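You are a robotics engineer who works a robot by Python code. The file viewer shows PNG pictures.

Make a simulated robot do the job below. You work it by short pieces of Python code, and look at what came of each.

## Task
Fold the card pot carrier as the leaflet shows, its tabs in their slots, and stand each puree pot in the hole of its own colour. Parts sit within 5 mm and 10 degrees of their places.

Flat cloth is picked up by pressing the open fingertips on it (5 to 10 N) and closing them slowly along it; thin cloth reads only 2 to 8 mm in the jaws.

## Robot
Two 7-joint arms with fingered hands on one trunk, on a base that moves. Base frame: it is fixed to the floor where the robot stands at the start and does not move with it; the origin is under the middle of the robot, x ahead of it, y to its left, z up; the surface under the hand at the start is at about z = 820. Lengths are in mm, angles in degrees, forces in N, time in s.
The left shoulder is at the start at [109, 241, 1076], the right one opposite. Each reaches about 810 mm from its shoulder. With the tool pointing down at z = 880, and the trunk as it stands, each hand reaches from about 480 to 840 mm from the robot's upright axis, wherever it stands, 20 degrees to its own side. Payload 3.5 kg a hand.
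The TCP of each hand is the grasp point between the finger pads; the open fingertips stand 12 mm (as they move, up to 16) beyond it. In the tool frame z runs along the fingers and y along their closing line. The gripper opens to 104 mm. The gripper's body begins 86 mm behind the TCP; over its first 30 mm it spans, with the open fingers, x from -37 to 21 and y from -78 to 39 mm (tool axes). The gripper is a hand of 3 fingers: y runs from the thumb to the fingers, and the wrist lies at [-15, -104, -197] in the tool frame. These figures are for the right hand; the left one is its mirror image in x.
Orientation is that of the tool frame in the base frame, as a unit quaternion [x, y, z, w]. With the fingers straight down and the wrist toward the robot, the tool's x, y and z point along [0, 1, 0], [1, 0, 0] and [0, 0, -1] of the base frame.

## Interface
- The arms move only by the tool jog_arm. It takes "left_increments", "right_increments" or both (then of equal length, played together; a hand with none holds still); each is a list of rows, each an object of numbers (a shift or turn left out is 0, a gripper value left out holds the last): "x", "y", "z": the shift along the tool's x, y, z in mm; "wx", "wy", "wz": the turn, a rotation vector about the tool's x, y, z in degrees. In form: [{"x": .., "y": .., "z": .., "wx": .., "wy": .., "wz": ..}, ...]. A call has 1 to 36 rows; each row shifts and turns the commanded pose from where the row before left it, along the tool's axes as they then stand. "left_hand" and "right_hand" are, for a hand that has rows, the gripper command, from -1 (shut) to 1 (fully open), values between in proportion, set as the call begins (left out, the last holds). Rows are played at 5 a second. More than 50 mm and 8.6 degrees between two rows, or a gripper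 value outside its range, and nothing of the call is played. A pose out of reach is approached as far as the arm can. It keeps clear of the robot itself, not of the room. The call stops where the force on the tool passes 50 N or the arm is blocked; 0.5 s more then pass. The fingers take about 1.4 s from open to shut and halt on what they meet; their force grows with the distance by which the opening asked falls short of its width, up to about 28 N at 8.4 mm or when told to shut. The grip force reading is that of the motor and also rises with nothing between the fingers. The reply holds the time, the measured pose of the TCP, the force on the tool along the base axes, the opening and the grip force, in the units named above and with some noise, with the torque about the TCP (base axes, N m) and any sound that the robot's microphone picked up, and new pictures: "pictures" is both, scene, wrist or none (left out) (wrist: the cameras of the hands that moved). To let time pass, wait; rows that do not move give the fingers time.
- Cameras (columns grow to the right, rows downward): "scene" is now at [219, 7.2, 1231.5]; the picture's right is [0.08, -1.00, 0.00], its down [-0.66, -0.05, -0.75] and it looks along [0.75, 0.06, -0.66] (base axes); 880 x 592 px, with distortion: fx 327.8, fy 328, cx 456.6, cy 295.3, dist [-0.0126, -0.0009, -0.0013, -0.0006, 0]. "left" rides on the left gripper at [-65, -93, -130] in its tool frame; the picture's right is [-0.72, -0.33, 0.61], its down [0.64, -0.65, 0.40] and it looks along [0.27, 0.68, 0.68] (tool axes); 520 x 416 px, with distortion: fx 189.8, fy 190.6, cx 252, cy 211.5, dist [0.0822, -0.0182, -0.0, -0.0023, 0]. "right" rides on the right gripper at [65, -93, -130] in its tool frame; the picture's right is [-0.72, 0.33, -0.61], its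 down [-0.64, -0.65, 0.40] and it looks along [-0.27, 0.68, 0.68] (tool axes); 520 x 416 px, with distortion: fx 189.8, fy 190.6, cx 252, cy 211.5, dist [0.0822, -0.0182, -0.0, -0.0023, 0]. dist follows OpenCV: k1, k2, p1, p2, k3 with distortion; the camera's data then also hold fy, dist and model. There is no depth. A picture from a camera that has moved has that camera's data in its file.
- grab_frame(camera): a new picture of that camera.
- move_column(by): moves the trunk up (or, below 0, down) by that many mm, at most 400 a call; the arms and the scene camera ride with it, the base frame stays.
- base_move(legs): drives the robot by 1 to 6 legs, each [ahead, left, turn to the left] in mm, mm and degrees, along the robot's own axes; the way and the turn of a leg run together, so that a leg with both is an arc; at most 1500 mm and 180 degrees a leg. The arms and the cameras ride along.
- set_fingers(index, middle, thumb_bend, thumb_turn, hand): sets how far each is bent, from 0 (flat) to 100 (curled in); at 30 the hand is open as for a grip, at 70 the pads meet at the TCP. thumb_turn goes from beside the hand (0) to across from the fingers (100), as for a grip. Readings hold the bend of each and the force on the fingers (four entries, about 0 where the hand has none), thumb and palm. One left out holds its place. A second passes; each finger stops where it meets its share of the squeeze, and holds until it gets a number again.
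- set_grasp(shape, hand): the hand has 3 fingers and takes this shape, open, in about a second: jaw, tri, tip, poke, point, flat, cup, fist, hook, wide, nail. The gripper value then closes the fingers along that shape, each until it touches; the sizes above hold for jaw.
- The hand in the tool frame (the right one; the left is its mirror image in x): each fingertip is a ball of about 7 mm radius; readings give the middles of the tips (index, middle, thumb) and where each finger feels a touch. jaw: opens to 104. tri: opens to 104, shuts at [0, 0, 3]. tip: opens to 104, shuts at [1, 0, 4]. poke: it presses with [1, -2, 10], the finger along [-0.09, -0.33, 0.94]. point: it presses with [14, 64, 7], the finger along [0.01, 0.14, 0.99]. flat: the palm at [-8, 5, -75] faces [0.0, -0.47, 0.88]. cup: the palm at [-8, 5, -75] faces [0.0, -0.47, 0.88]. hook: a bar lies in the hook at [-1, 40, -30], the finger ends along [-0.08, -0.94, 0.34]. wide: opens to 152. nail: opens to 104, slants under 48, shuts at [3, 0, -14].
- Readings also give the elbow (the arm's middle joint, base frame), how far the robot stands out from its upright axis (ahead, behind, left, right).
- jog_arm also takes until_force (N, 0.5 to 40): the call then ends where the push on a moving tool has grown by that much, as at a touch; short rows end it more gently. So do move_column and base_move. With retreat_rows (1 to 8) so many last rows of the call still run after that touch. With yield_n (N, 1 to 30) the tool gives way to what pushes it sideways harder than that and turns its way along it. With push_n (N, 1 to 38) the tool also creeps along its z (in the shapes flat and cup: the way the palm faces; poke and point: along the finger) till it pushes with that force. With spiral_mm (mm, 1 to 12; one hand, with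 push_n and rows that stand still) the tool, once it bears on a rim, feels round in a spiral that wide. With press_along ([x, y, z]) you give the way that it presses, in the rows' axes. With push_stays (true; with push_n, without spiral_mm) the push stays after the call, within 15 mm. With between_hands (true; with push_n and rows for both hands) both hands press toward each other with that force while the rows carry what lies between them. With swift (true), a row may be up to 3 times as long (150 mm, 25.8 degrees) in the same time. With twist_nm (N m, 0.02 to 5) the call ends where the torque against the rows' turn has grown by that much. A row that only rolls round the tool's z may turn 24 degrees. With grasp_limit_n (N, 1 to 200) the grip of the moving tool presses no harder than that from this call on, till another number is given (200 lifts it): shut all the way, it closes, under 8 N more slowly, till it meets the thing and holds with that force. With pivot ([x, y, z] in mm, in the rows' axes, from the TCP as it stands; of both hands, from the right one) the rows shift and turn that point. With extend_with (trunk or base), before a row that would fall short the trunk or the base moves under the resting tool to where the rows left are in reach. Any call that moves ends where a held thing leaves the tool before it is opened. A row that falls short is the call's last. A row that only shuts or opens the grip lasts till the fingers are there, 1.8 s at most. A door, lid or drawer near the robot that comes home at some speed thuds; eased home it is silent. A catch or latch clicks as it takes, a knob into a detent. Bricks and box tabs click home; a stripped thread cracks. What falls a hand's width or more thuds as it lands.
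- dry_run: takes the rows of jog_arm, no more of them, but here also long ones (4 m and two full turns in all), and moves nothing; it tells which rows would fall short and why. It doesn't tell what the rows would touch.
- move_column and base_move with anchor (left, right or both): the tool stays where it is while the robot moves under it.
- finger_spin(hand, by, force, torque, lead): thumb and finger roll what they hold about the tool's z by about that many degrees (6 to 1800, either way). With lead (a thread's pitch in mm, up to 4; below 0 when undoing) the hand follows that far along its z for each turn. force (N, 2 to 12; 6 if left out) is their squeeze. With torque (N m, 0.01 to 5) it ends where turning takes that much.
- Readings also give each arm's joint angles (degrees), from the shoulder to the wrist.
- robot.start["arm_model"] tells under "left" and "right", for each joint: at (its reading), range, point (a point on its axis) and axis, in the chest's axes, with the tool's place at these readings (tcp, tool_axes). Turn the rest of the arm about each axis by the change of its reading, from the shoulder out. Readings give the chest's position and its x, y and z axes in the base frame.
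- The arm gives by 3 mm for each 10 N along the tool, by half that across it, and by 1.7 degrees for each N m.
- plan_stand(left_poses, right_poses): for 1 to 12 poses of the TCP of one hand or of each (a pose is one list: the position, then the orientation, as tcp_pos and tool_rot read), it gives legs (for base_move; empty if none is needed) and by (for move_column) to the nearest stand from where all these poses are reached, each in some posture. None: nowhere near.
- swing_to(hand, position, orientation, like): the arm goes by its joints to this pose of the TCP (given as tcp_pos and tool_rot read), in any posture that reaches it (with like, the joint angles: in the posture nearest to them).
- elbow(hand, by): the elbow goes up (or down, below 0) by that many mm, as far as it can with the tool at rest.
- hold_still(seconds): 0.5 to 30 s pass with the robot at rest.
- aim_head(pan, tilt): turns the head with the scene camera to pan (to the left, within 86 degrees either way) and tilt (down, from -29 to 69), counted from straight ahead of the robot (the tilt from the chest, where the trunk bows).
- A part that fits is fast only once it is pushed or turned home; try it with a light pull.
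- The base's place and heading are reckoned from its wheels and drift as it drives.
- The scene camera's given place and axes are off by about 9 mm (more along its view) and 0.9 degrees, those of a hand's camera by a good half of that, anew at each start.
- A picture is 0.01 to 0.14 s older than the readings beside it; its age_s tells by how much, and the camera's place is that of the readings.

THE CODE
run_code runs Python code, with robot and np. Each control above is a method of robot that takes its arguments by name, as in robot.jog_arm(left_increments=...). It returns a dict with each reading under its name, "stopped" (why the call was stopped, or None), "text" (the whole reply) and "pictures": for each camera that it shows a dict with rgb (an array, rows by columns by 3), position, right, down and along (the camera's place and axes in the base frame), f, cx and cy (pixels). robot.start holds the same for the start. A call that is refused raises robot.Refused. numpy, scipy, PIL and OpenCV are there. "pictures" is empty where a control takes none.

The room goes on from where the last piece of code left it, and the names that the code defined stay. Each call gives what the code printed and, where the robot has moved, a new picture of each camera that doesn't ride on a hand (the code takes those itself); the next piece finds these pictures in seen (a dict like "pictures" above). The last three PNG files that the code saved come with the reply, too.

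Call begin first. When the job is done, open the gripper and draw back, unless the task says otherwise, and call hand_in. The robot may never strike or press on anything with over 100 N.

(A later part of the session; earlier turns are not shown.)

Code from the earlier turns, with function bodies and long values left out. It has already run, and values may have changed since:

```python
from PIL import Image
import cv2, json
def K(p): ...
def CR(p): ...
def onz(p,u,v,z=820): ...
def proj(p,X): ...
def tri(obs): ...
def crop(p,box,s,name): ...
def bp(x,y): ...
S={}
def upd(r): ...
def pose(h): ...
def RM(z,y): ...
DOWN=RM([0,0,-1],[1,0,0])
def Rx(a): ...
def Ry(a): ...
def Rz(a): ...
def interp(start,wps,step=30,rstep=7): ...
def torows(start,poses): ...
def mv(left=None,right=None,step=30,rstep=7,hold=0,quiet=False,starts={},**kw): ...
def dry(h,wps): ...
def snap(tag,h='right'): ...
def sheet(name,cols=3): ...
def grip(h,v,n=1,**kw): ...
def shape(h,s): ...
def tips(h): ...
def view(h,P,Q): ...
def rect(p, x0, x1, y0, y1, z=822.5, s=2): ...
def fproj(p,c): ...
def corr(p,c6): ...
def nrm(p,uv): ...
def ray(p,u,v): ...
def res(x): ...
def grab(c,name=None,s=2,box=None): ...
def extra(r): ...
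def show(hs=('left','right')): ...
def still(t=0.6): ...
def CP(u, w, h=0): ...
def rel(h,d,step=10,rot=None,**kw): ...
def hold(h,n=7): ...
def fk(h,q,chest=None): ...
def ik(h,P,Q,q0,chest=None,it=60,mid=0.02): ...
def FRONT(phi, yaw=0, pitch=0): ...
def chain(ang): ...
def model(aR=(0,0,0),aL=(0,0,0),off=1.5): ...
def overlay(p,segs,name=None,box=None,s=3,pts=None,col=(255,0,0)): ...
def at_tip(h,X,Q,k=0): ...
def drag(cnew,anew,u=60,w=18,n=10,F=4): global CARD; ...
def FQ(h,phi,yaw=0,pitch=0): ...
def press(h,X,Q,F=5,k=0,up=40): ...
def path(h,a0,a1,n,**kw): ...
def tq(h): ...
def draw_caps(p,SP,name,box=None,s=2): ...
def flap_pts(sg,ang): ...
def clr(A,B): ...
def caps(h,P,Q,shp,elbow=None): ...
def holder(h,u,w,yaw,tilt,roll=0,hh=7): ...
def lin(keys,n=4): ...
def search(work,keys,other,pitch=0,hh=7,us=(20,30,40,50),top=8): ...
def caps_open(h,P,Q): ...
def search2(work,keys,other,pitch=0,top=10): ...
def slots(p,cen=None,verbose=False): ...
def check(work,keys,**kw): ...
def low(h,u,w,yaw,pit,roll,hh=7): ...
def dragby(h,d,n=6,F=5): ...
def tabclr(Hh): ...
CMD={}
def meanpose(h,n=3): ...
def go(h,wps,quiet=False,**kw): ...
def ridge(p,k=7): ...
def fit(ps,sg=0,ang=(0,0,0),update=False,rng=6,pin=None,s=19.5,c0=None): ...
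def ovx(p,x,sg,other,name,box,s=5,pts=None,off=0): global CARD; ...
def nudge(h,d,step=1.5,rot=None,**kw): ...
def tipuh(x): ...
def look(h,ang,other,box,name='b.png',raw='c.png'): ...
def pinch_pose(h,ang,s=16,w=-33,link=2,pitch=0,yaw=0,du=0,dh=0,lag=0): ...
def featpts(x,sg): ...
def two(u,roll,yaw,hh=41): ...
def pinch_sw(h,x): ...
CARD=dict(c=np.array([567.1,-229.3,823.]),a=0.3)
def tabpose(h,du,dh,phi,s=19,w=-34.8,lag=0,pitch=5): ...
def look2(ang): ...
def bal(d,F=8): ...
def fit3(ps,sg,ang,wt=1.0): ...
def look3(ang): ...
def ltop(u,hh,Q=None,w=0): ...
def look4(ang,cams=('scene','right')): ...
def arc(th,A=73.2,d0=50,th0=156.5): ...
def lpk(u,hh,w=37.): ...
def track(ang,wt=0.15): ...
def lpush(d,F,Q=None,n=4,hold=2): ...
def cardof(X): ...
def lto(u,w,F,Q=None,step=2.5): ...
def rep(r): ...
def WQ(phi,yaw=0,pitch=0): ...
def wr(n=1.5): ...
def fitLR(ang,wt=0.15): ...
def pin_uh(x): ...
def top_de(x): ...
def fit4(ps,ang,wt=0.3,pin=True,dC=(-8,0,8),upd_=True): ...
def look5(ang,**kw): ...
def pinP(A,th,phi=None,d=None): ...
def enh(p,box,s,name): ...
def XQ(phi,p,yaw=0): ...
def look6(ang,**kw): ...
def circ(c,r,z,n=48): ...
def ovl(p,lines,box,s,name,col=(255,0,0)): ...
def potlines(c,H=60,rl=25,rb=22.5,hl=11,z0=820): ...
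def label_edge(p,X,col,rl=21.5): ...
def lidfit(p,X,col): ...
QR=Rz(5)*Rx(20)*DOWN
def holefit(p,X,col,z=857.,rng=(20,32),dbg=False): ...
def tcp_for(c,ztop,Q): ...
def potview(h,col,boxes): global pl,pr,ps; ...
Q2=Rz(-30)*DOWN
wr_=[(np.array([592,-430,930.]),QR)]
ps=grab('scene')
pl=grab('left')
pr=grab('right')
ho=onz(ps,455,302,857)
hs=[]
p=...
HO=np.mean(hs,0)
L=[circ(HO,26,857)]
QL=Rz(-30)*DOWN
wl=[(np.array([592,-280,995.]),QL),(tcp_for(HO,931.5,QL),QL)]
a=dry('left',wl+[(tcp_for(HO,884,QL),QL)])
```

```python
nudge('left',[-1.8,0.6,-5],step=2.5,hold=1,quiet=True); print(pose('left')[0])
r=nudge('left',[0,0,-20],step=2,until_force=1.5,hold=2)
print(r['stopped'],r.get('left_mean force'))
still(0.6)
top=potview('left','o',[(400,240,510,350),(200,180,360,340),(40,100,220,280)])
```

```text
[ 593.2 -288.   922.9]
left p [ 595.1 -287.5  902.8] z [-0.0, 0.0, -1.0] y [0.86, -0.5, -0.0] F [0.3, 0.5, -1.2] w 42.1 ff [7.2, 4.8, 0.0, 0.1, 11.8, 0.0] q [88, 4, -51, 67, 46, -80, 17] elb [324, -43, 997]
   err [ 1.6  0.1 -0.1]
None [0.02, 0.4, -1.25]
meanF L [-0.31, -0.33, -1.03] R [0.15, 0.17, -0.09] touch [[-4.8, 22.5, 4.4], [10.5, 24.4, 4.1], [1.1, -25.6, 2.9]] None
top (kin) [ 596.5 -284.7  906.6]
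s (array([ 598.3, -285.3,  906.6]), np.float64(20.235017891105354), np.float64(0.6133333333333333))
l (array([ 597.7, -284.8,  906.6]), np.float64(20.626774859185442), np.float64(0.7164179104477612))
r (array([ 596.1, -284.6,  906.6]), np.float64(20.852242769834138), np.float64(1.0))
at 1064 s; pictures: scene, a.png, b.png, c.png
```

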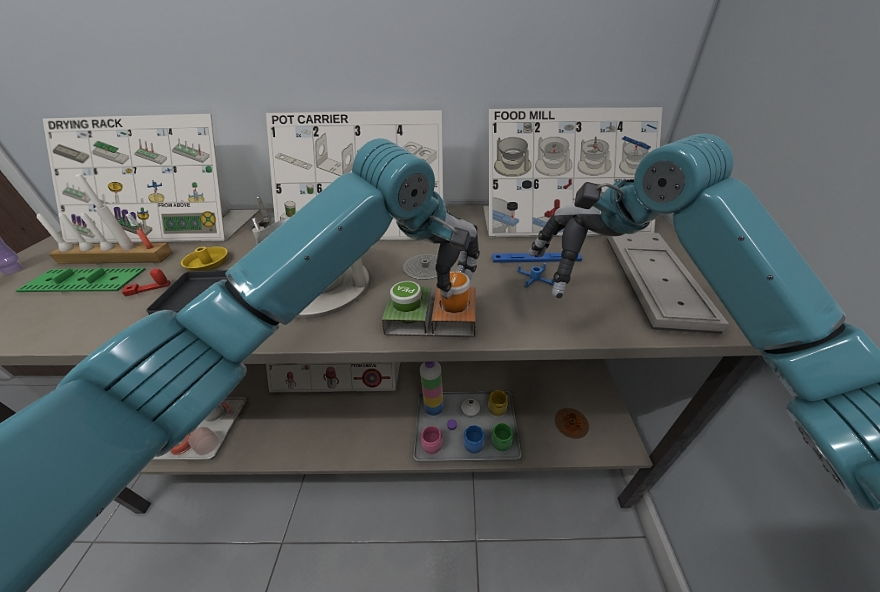

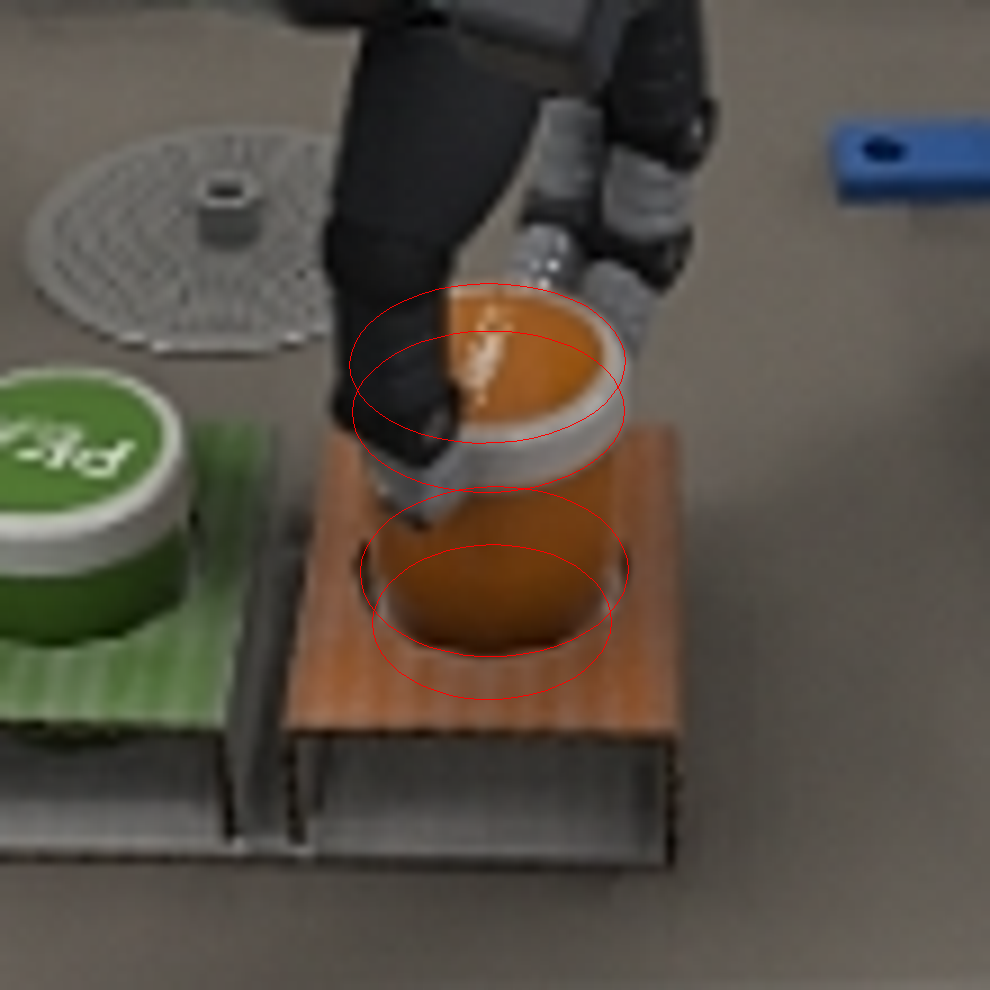

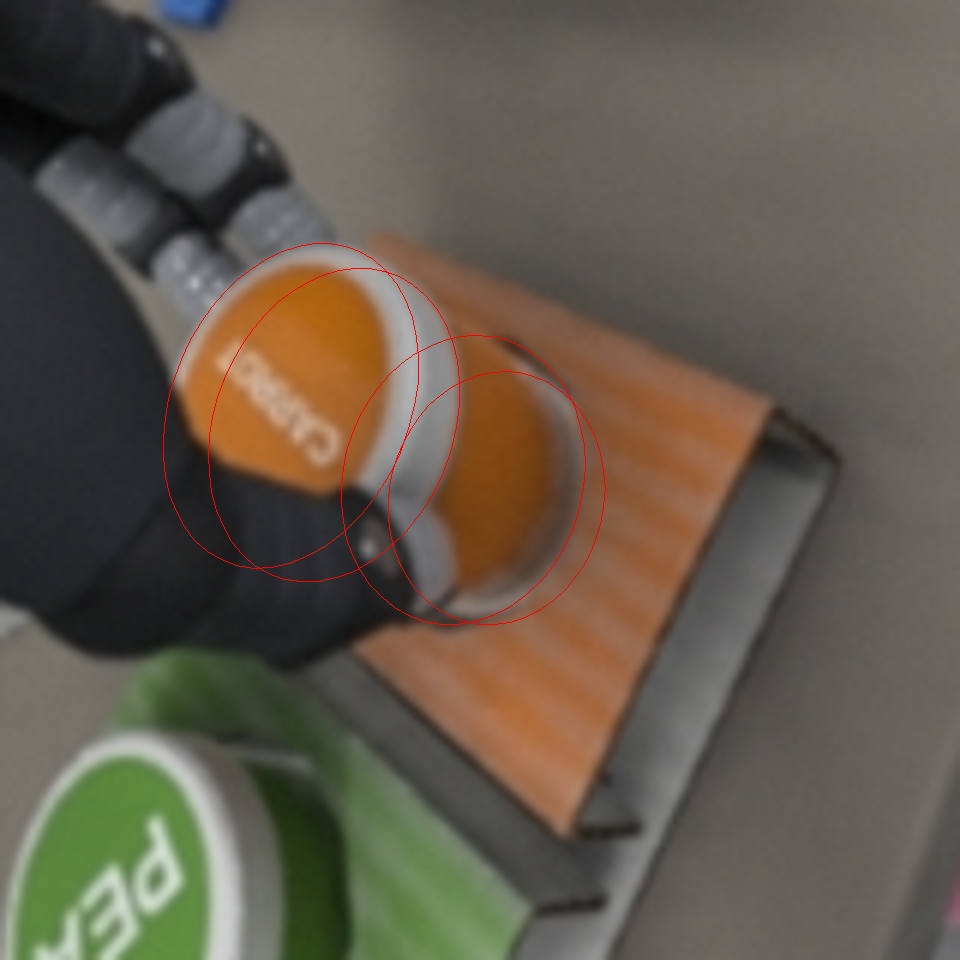

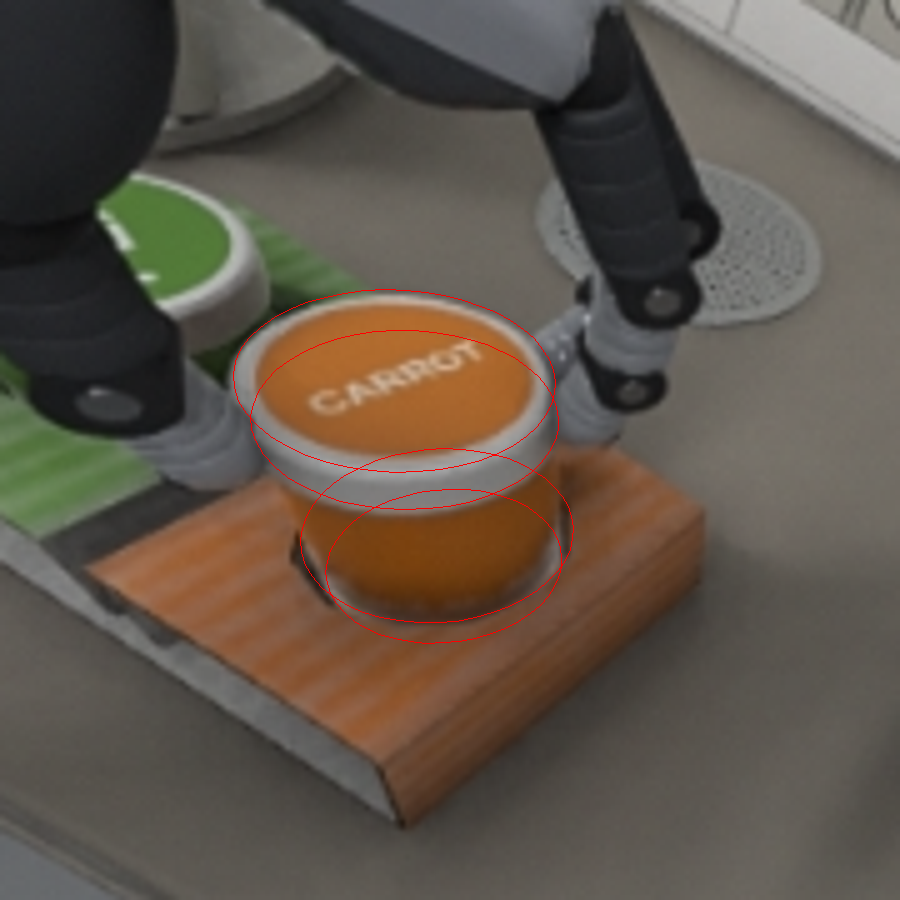

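```python
r=nudge('left',[0,-0.6,-12],step=2,until_force=1.5,hold=1)
if not r['stopped']:
    r=nudge('left',[0,0,-11],step=1,until_force=1.5,hold=2)
print(r['stopped'])
still(0.8); show('left')
top=potview('left','o',[(400,240,510,350),(200,180,360,340),(40,100,220,280)])
```

```text
left p [ 594.3 -289.5  892.8] z [-0.0, 0.0, -1.0] y [0.86, -0.5, -0.0] F [1.2, 0.6, -1.3] w 42.1 ff [7.2, 4.8, 0.0, 0.2, 12.0, 0.0] q [87, 5, -53, 67, 46, -78, 18] elb [324, -37, 994]
   err [ 0.8 -1.3  1.9]
>> stopped in row 12 (left hand): the force on the tool changed by as much as was asked; the commanded pose now lies on the row's line, as far along as the tool got
left p [ 594.  -289.7  881.8] z [-0.0, 0.0, -1.0] y [0.86, -0.5, -0.0] F [-0.8, 0.4, 0.6] w 41.5 ff [6.6, 5.6, 0.0, 0.1, 11.4, 0.1] q [86, 5, -53, 67, 46, -77, 18] elb [322, -40, 989]
   err [ 0.5 -1.5  1.9]
stopped in row 12 (left hand): the force on the tool changed by as much as was asked; the commanded pose now lies on the row's line, as far along as the tool got
meanF L [0.43, -0.08, 0.14] R [-0.46, 0.16, -0.3] touch [[-5.0, 22.6, 3.9], [10.1, 25.3, 4.0], [0.9, -25.8, 3.0]] None
left p [ 594.1 -289.7  881.8] z [-0.0, 0.0, -1.0] y [0.86, -0.5, -0.0] F [-0.3, -0.5, 0.8] w 41.5 ff [6.6, 5.6, 0.0, 0.1, 11.3, 0.0] q [86, 5, -53, 67, 46, -77, 18] elb [322, -40, 989]
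top (kin) [ 595.5 -286.8  885.4]
s (array([ 597.3, -286.3,  885.4]), np.float64(20.72007169404213), np.float64(0.6507936507936508))
l (array([ 596.8, -286.6,  885.4]), np.float64(20.73839523342631), np.float64(0.7037037037037037))
r (array([ 595.4, -286.2,  885.4]), np.float64(21.066219896762043), np.float64(1.0))
at 1071 s; pictures: scene, a.png, b.png, c.png
```

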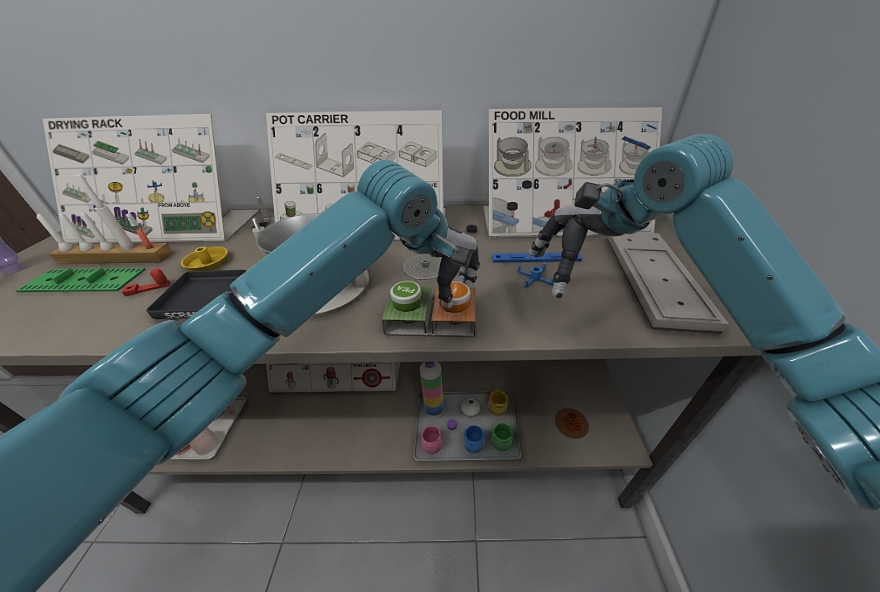

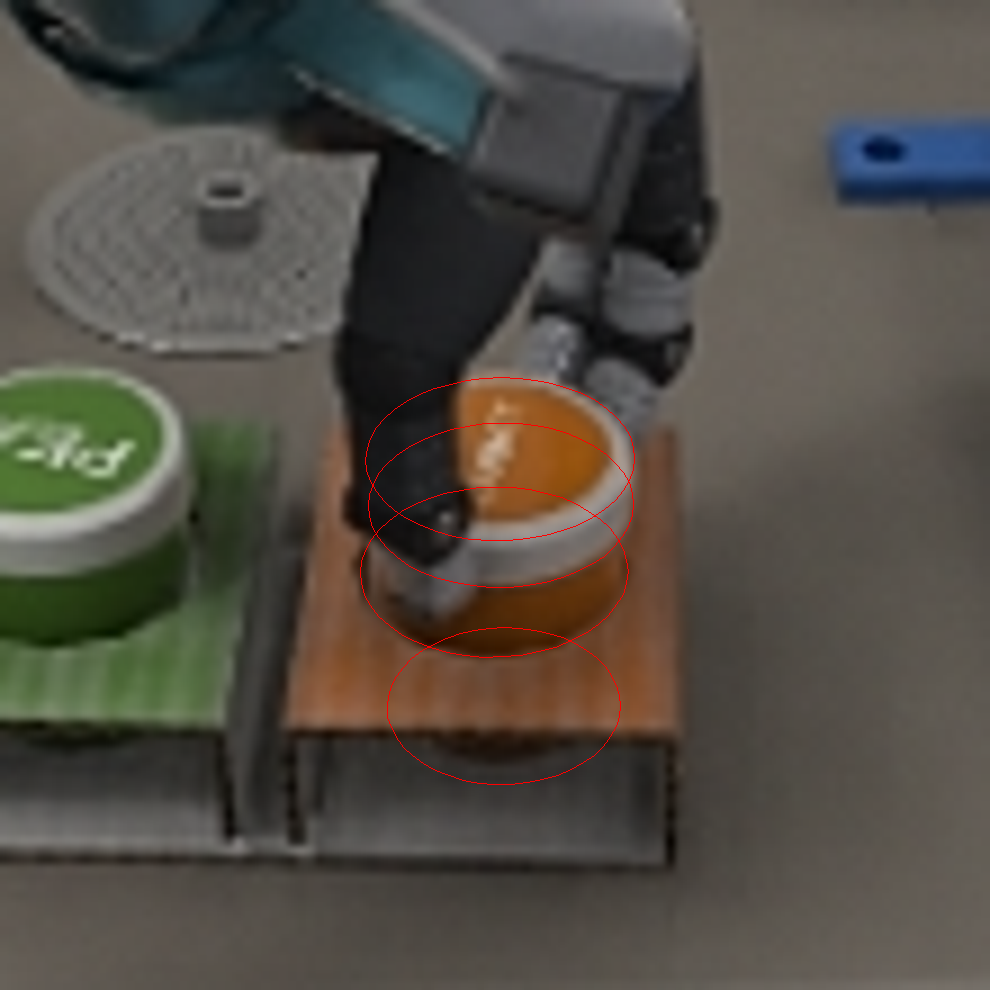

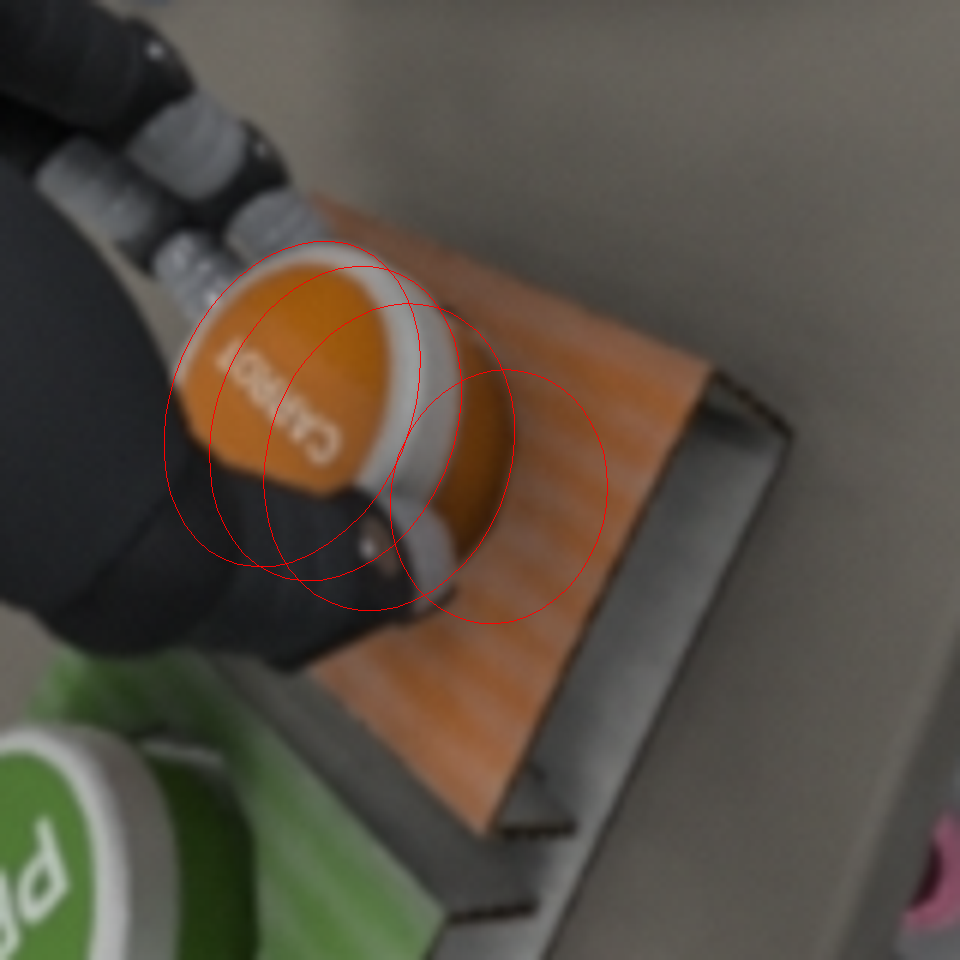

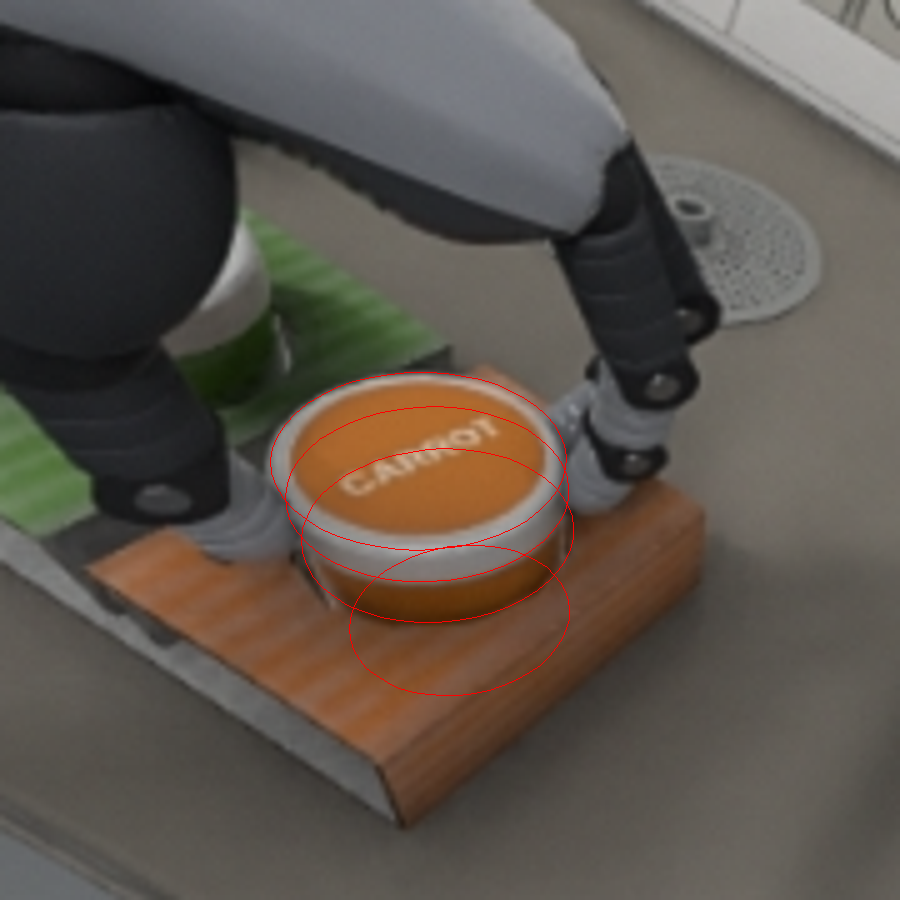

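```python
grip('left',55/52-1,n=3); grip('left',70/52-1,n=3); show('left')
CMD.clear()
nudge('left',[0,0,45],step=6,until_force=3,hold=1)
wl=[(np.array([570,-240,990.]),QL),(np.array([540,-140,1020.]),QL)]
a=dry('left',wl)
if 'every row' in a['text']: go('left',wl,step=20,hold=1)
ps=grab('scene');pl=grab('left');pr=grab('right')
tg=np.array([599,-201.5,885.6]);to=np.array([596.5,-286.3,885.6])
for nm,pp in (('s',ps),('l',pl),('r',pr)): print(nm,lidfit(pp,tg,'g'),lidfit(pp,to,'o'))
crop(ps,(370,260,490,350),8,'a.png'); crop(pl,(250,130,410,290),6,'b.png'); crop(pr,(0,110,210,290),5,'c.png')
```

```text
left p [ 594.  -289.7  881.7] z [-0.0, 0.0, -1.0] y [0.86, -0.5, -0.0] F [0.5, 0.4, -0.6] w 70.7 ff [0.0, 0.0, 0.1, 0.0, 0.0, 0.1] q [86, 5, -53, 67, 46, -77, 18] elb [322, -40, 989]
left p [ 592.6 -288.5  926.1] z [-0.0, 0.0, -1.0] y [0.86, -0.5, -0.0] F [-0.9, 0.4, 0.1] w 70.7 ff [0.0, 0.0, 0.0, 0.0, 0.0, 0.0] q [91, 4, -51, 66, 48, -81, 18] elb [327, -41, 1012]
   err [-1.4  1.2 -0.6]
every row is in reach
left fingertips at the last pose, as now bent (base frame): [[575.0, -167.0, 1016.0], [583.0, -153.0, 1016.0], [504.0, -120.0, 1017.0]]
left p [ 542.3 -138.3 1020.6] z [0.0, -0.0, -1.0] y [0.86, -0.5, 0.0] F [-0.6, 0.5, -0.9] w 70.7 ff [0.0, 0.0, 0.1, 0.0, 0.0, 0.1] q [93, 26, -40, 89, 61, -98, 15] elb [307, 72, 1029]
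   err [2.3 1.7 0.6]
s (array([ 599.9, -201.3,  885.6]), np.float64(21.031699807700306), np.float64(1.0)) (array([ 596.4, -285.7,  885.6]), np.float64(20.90533215366224), np.float64(1.0))
l (array([ 599.9, -202.1,  885.6]), np.float64(20.86834714452002), np.float64(1.0)) (array([ 596.4, -286.5,  885.6]), np.float64(20.509720518487352), np.float64(1.0))
r (array([ 598.5, -202.2,  885.6]), np.float64(21.147738944692772), np.float64(1.0)) (array([ 595. , -286.4,  885.6]), np.float64(21.249591440000753), np.float64(1.0))
at 1080 s; pictures: scene, a.png, b.png, c.png
```

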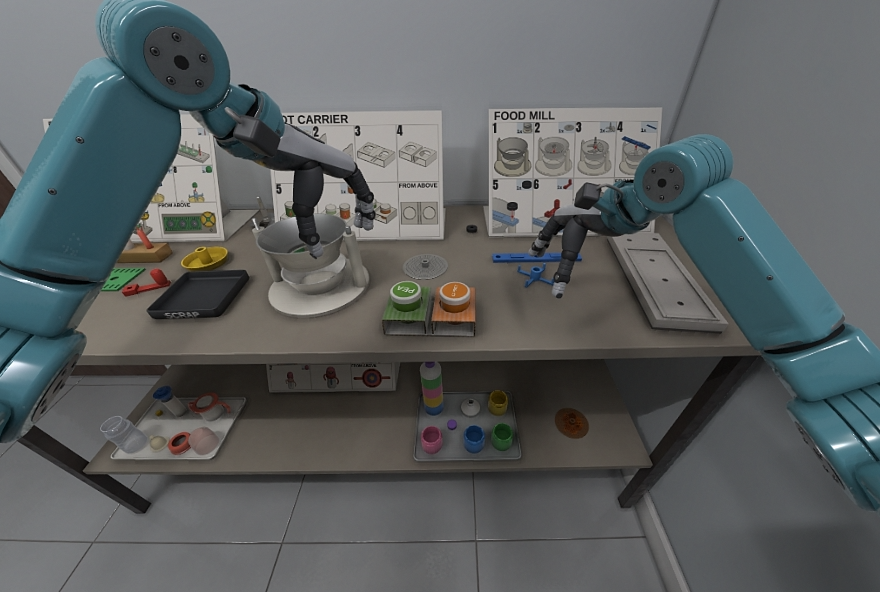

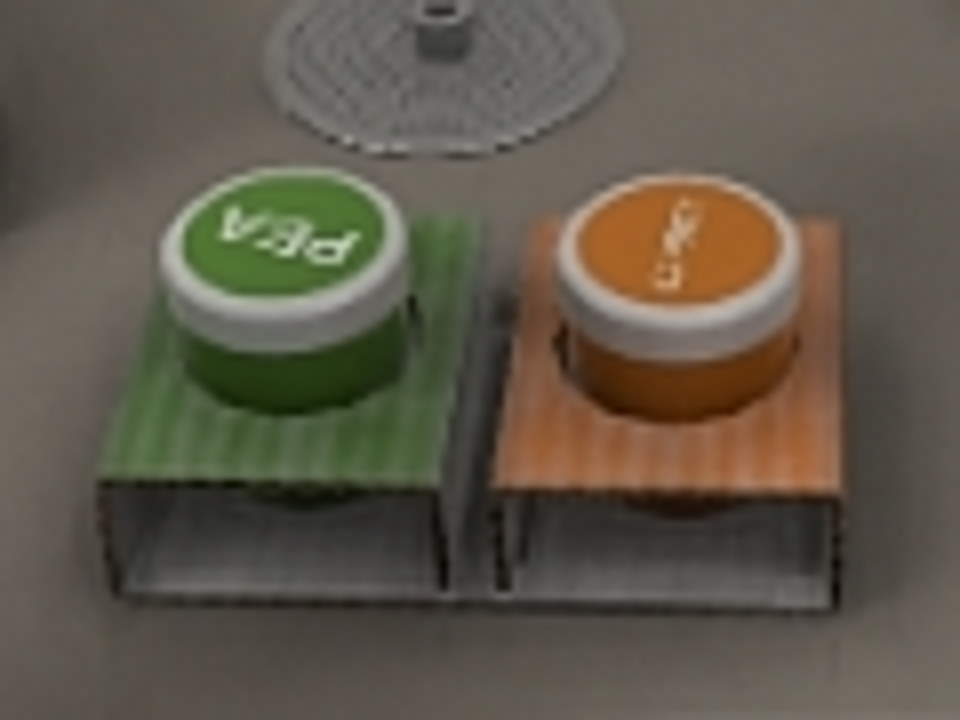

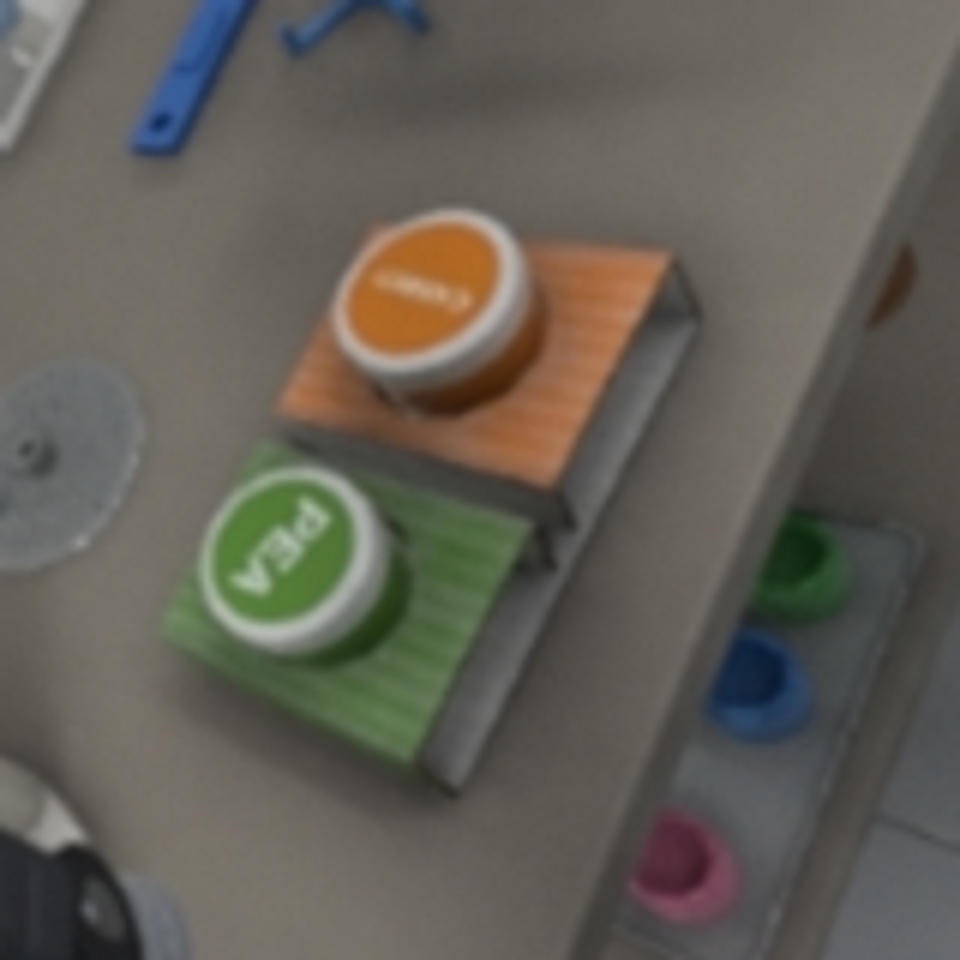

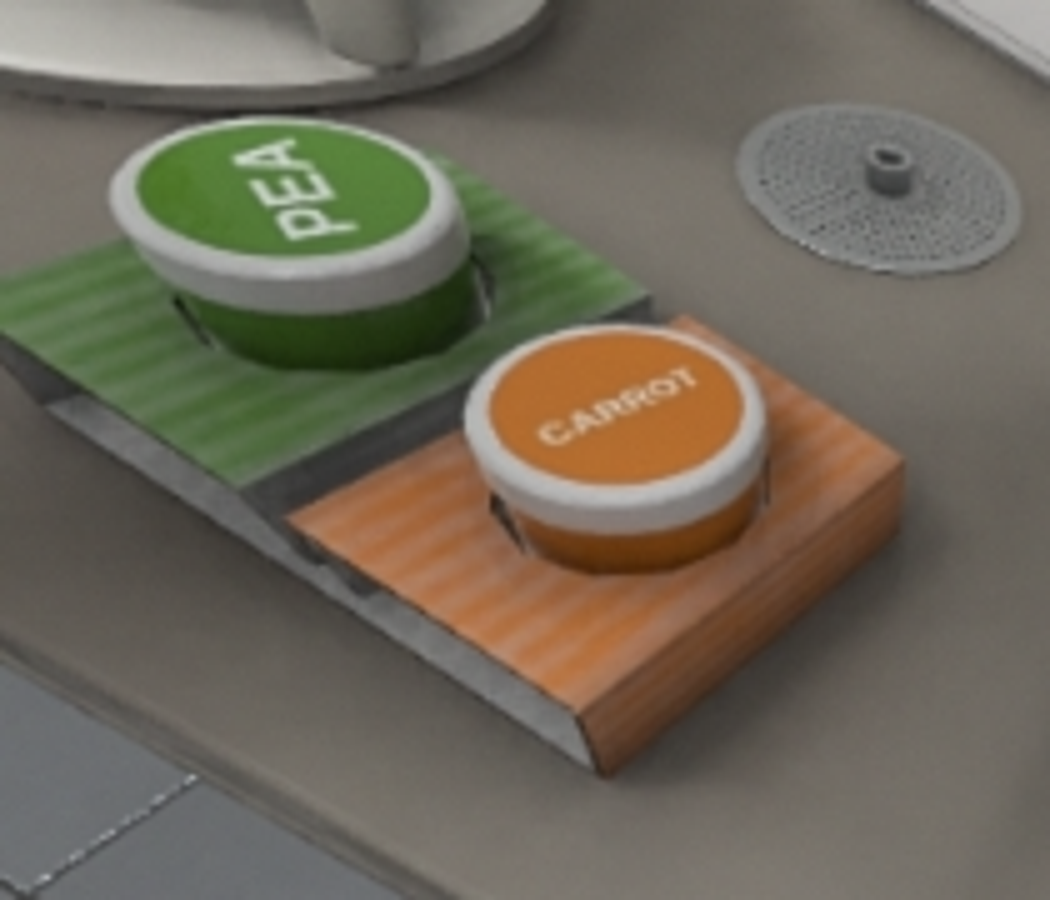

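```python
wl=[(np.array([510,-40,1050.]),Rz(-12)*Rx(-15)*DOWN)]
wr_=[(np.array([515,-490,1045.]),Rz(10)*Rx(15)*DOWN)]
a=dry('left',wl); b=dry('right',wr_)
if 'every row' in a['text'] and 'every row' in b['text']:
    mv(left=wl,right=wr_,step=20,hold=2,left_hand=1,right_hand=1); CMD.clear()
still(30)
fr=[grab('scene') for i in range(6)]
ps=dict(fr[-1]); ps['rgb']=np.mean([f['rgb'].astype(float) for f in fr],0).astype(np.uint8)
g_=lidfit(ps,tg,'g')[0]; o_=lidfit(ps,to,'o')[0]; print(g_,o_,np.linalg.norm(g_-o_))
CARD['c']=np.array([*(g_[:2]+o_[:2])/2,823.]); d=g_-o_; CARD['a']=float(np.degrees(np.arctan2(-d[0],d[1]))); print(CARD)
# rectified view of the near end face
us=np.arange(-90,90,1/6); hs_=np.arange(45,-12,-1/6)
U,Hh=np.meshgrid(us,hs_)
P=np.array(CP(0,-46.25,0))+U[...,None]*(np.array(CP(1,0,0))-np.array(CP(0,0,0)))+Hh[...,None]*np.array([0,0,1.])
uv=proj(ps,P.reshape(-1,3)).reshape(*U.shape,2).astype(np.float32)
im=cv2.remap(ps['rgb'],uv[...,0],uv[...,1],cv2.INTER_CUBIC); im=np.clip(im.astype(float)*1.6,0,255).astype(np.uint8)
Image.fromarray(im).save('a.png')
crop(ps,(265,105,450,245),6,'b.png')
crop(ps,(370,260,490,350),8,'c.png')
```

```text
every row is in reach
left fingertips at the last pose, as now bent (base frame): [[547.0, -57.0, 1046.0], [550.0, -41.0, 1042.0], [465.0, -34.0, 1046.0]]
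every row is in reach
right fingertips at the last pose, as now bent (base frame): [[568.0, -473.0, 1043.0], [575.0, -489.0, 1038.0], [456.0, -500.0, 1043.0]]
left p [ 508.  -42. 1050.] z [-0.05, -0.25, -0.97] y [0.98, -0.21, -0.0] F [-0.9, -0.3, -0.3] w 98.5 ff [0.0, 0.1, 0.0, 0.0, 0.0, 0.0] q [89, 42, -30, 95, 71, -101, 31] elb [262, 146, 1029]
right p [ 516.9 -489.  1043.2] z [-0.04, 0.26, -0.96] y [0.98, 0.18, 0.01] F [-0.3, -0.8, 0.3] w 100.7 ff [0.0, 0.0, 0.0, 0.1, 0.1, 0.0] q [88, 36, -30, 97, 65, -101, 36] elb [278, -690, 1020]
meanF L [-0.03, -0.01, -0.01] R [0.03, -0.02, 0.0] touch None None
[ 599.9 -201.4  885.6] [ 596.6 -285.7  885.6] 84.36104486921018
{'c': array([ 598.3, -243.6,  823. ]), 'a': -2.2709414035466295}
at 1112 s; pictures: scene, a.png, b.png, c.png
```

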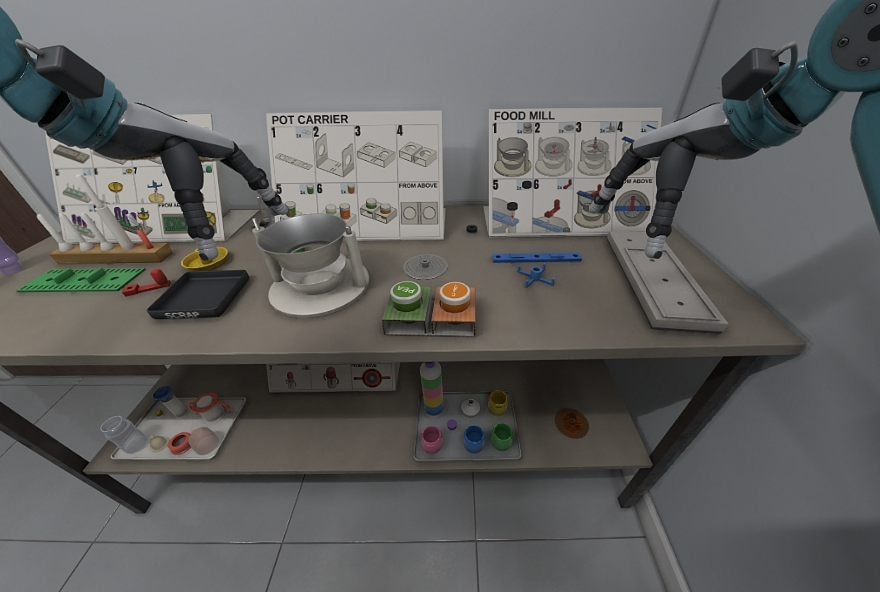

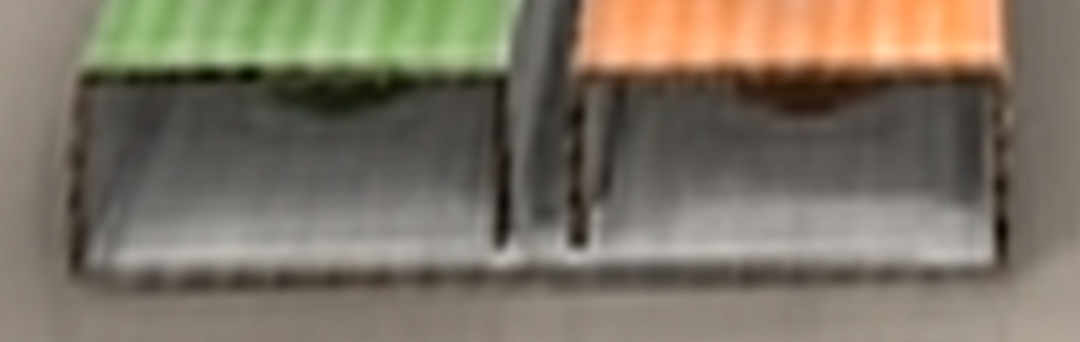

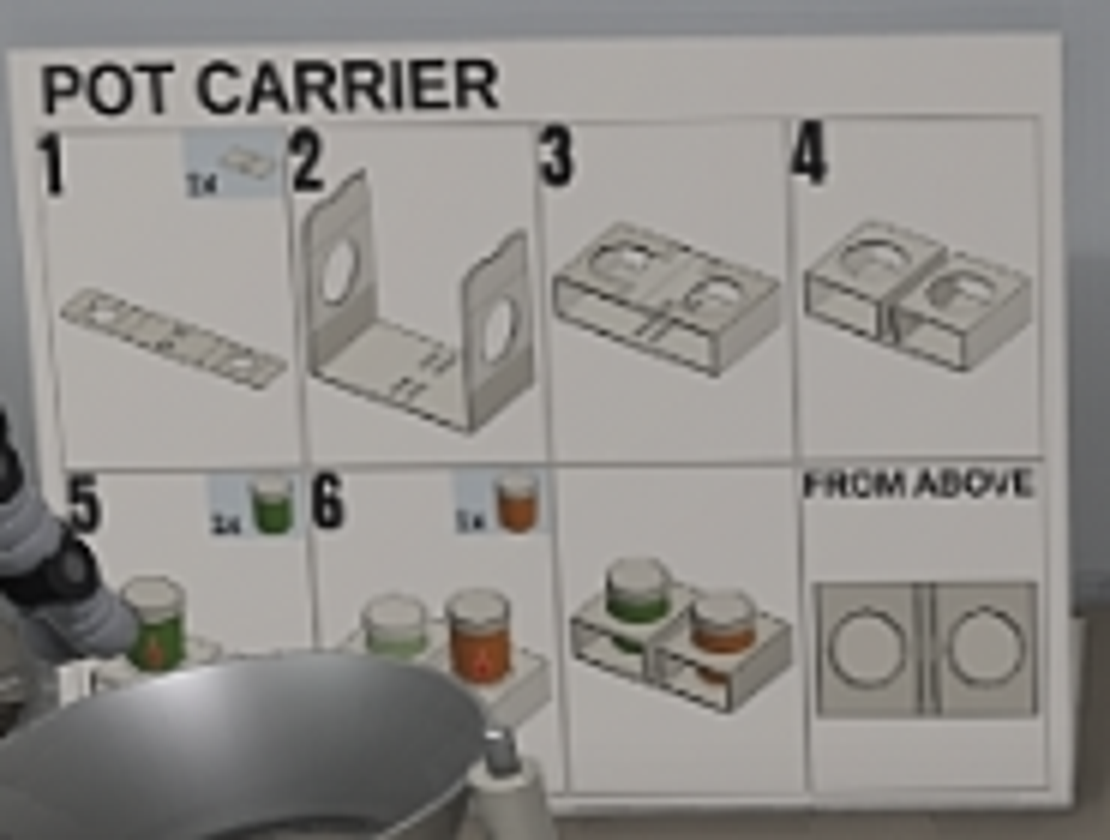

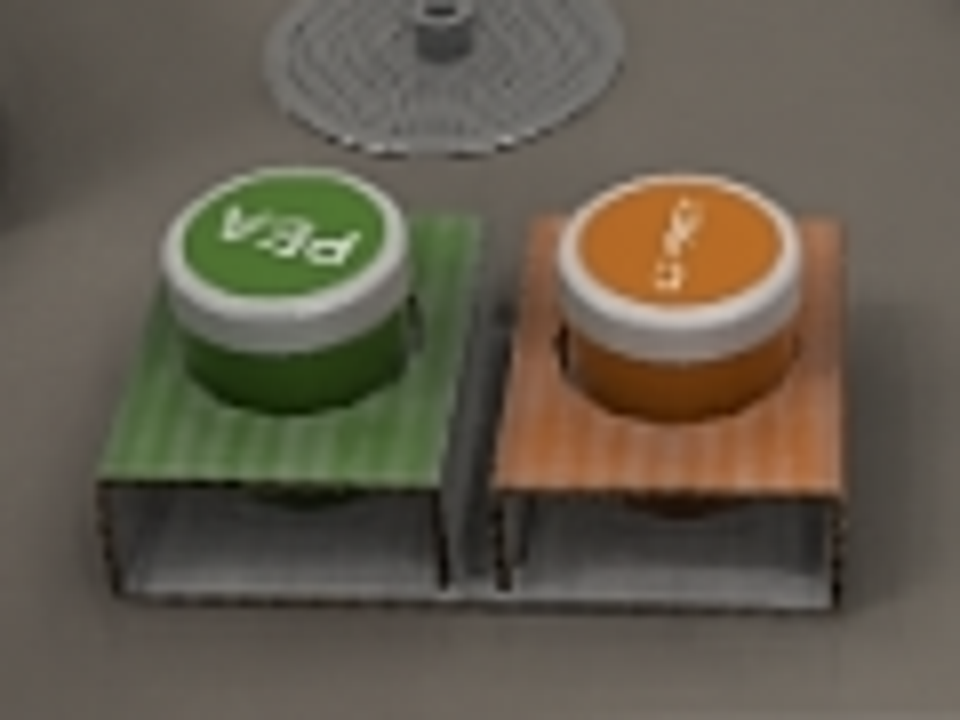

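Request:
hand_in()

```text
Handed in.
```

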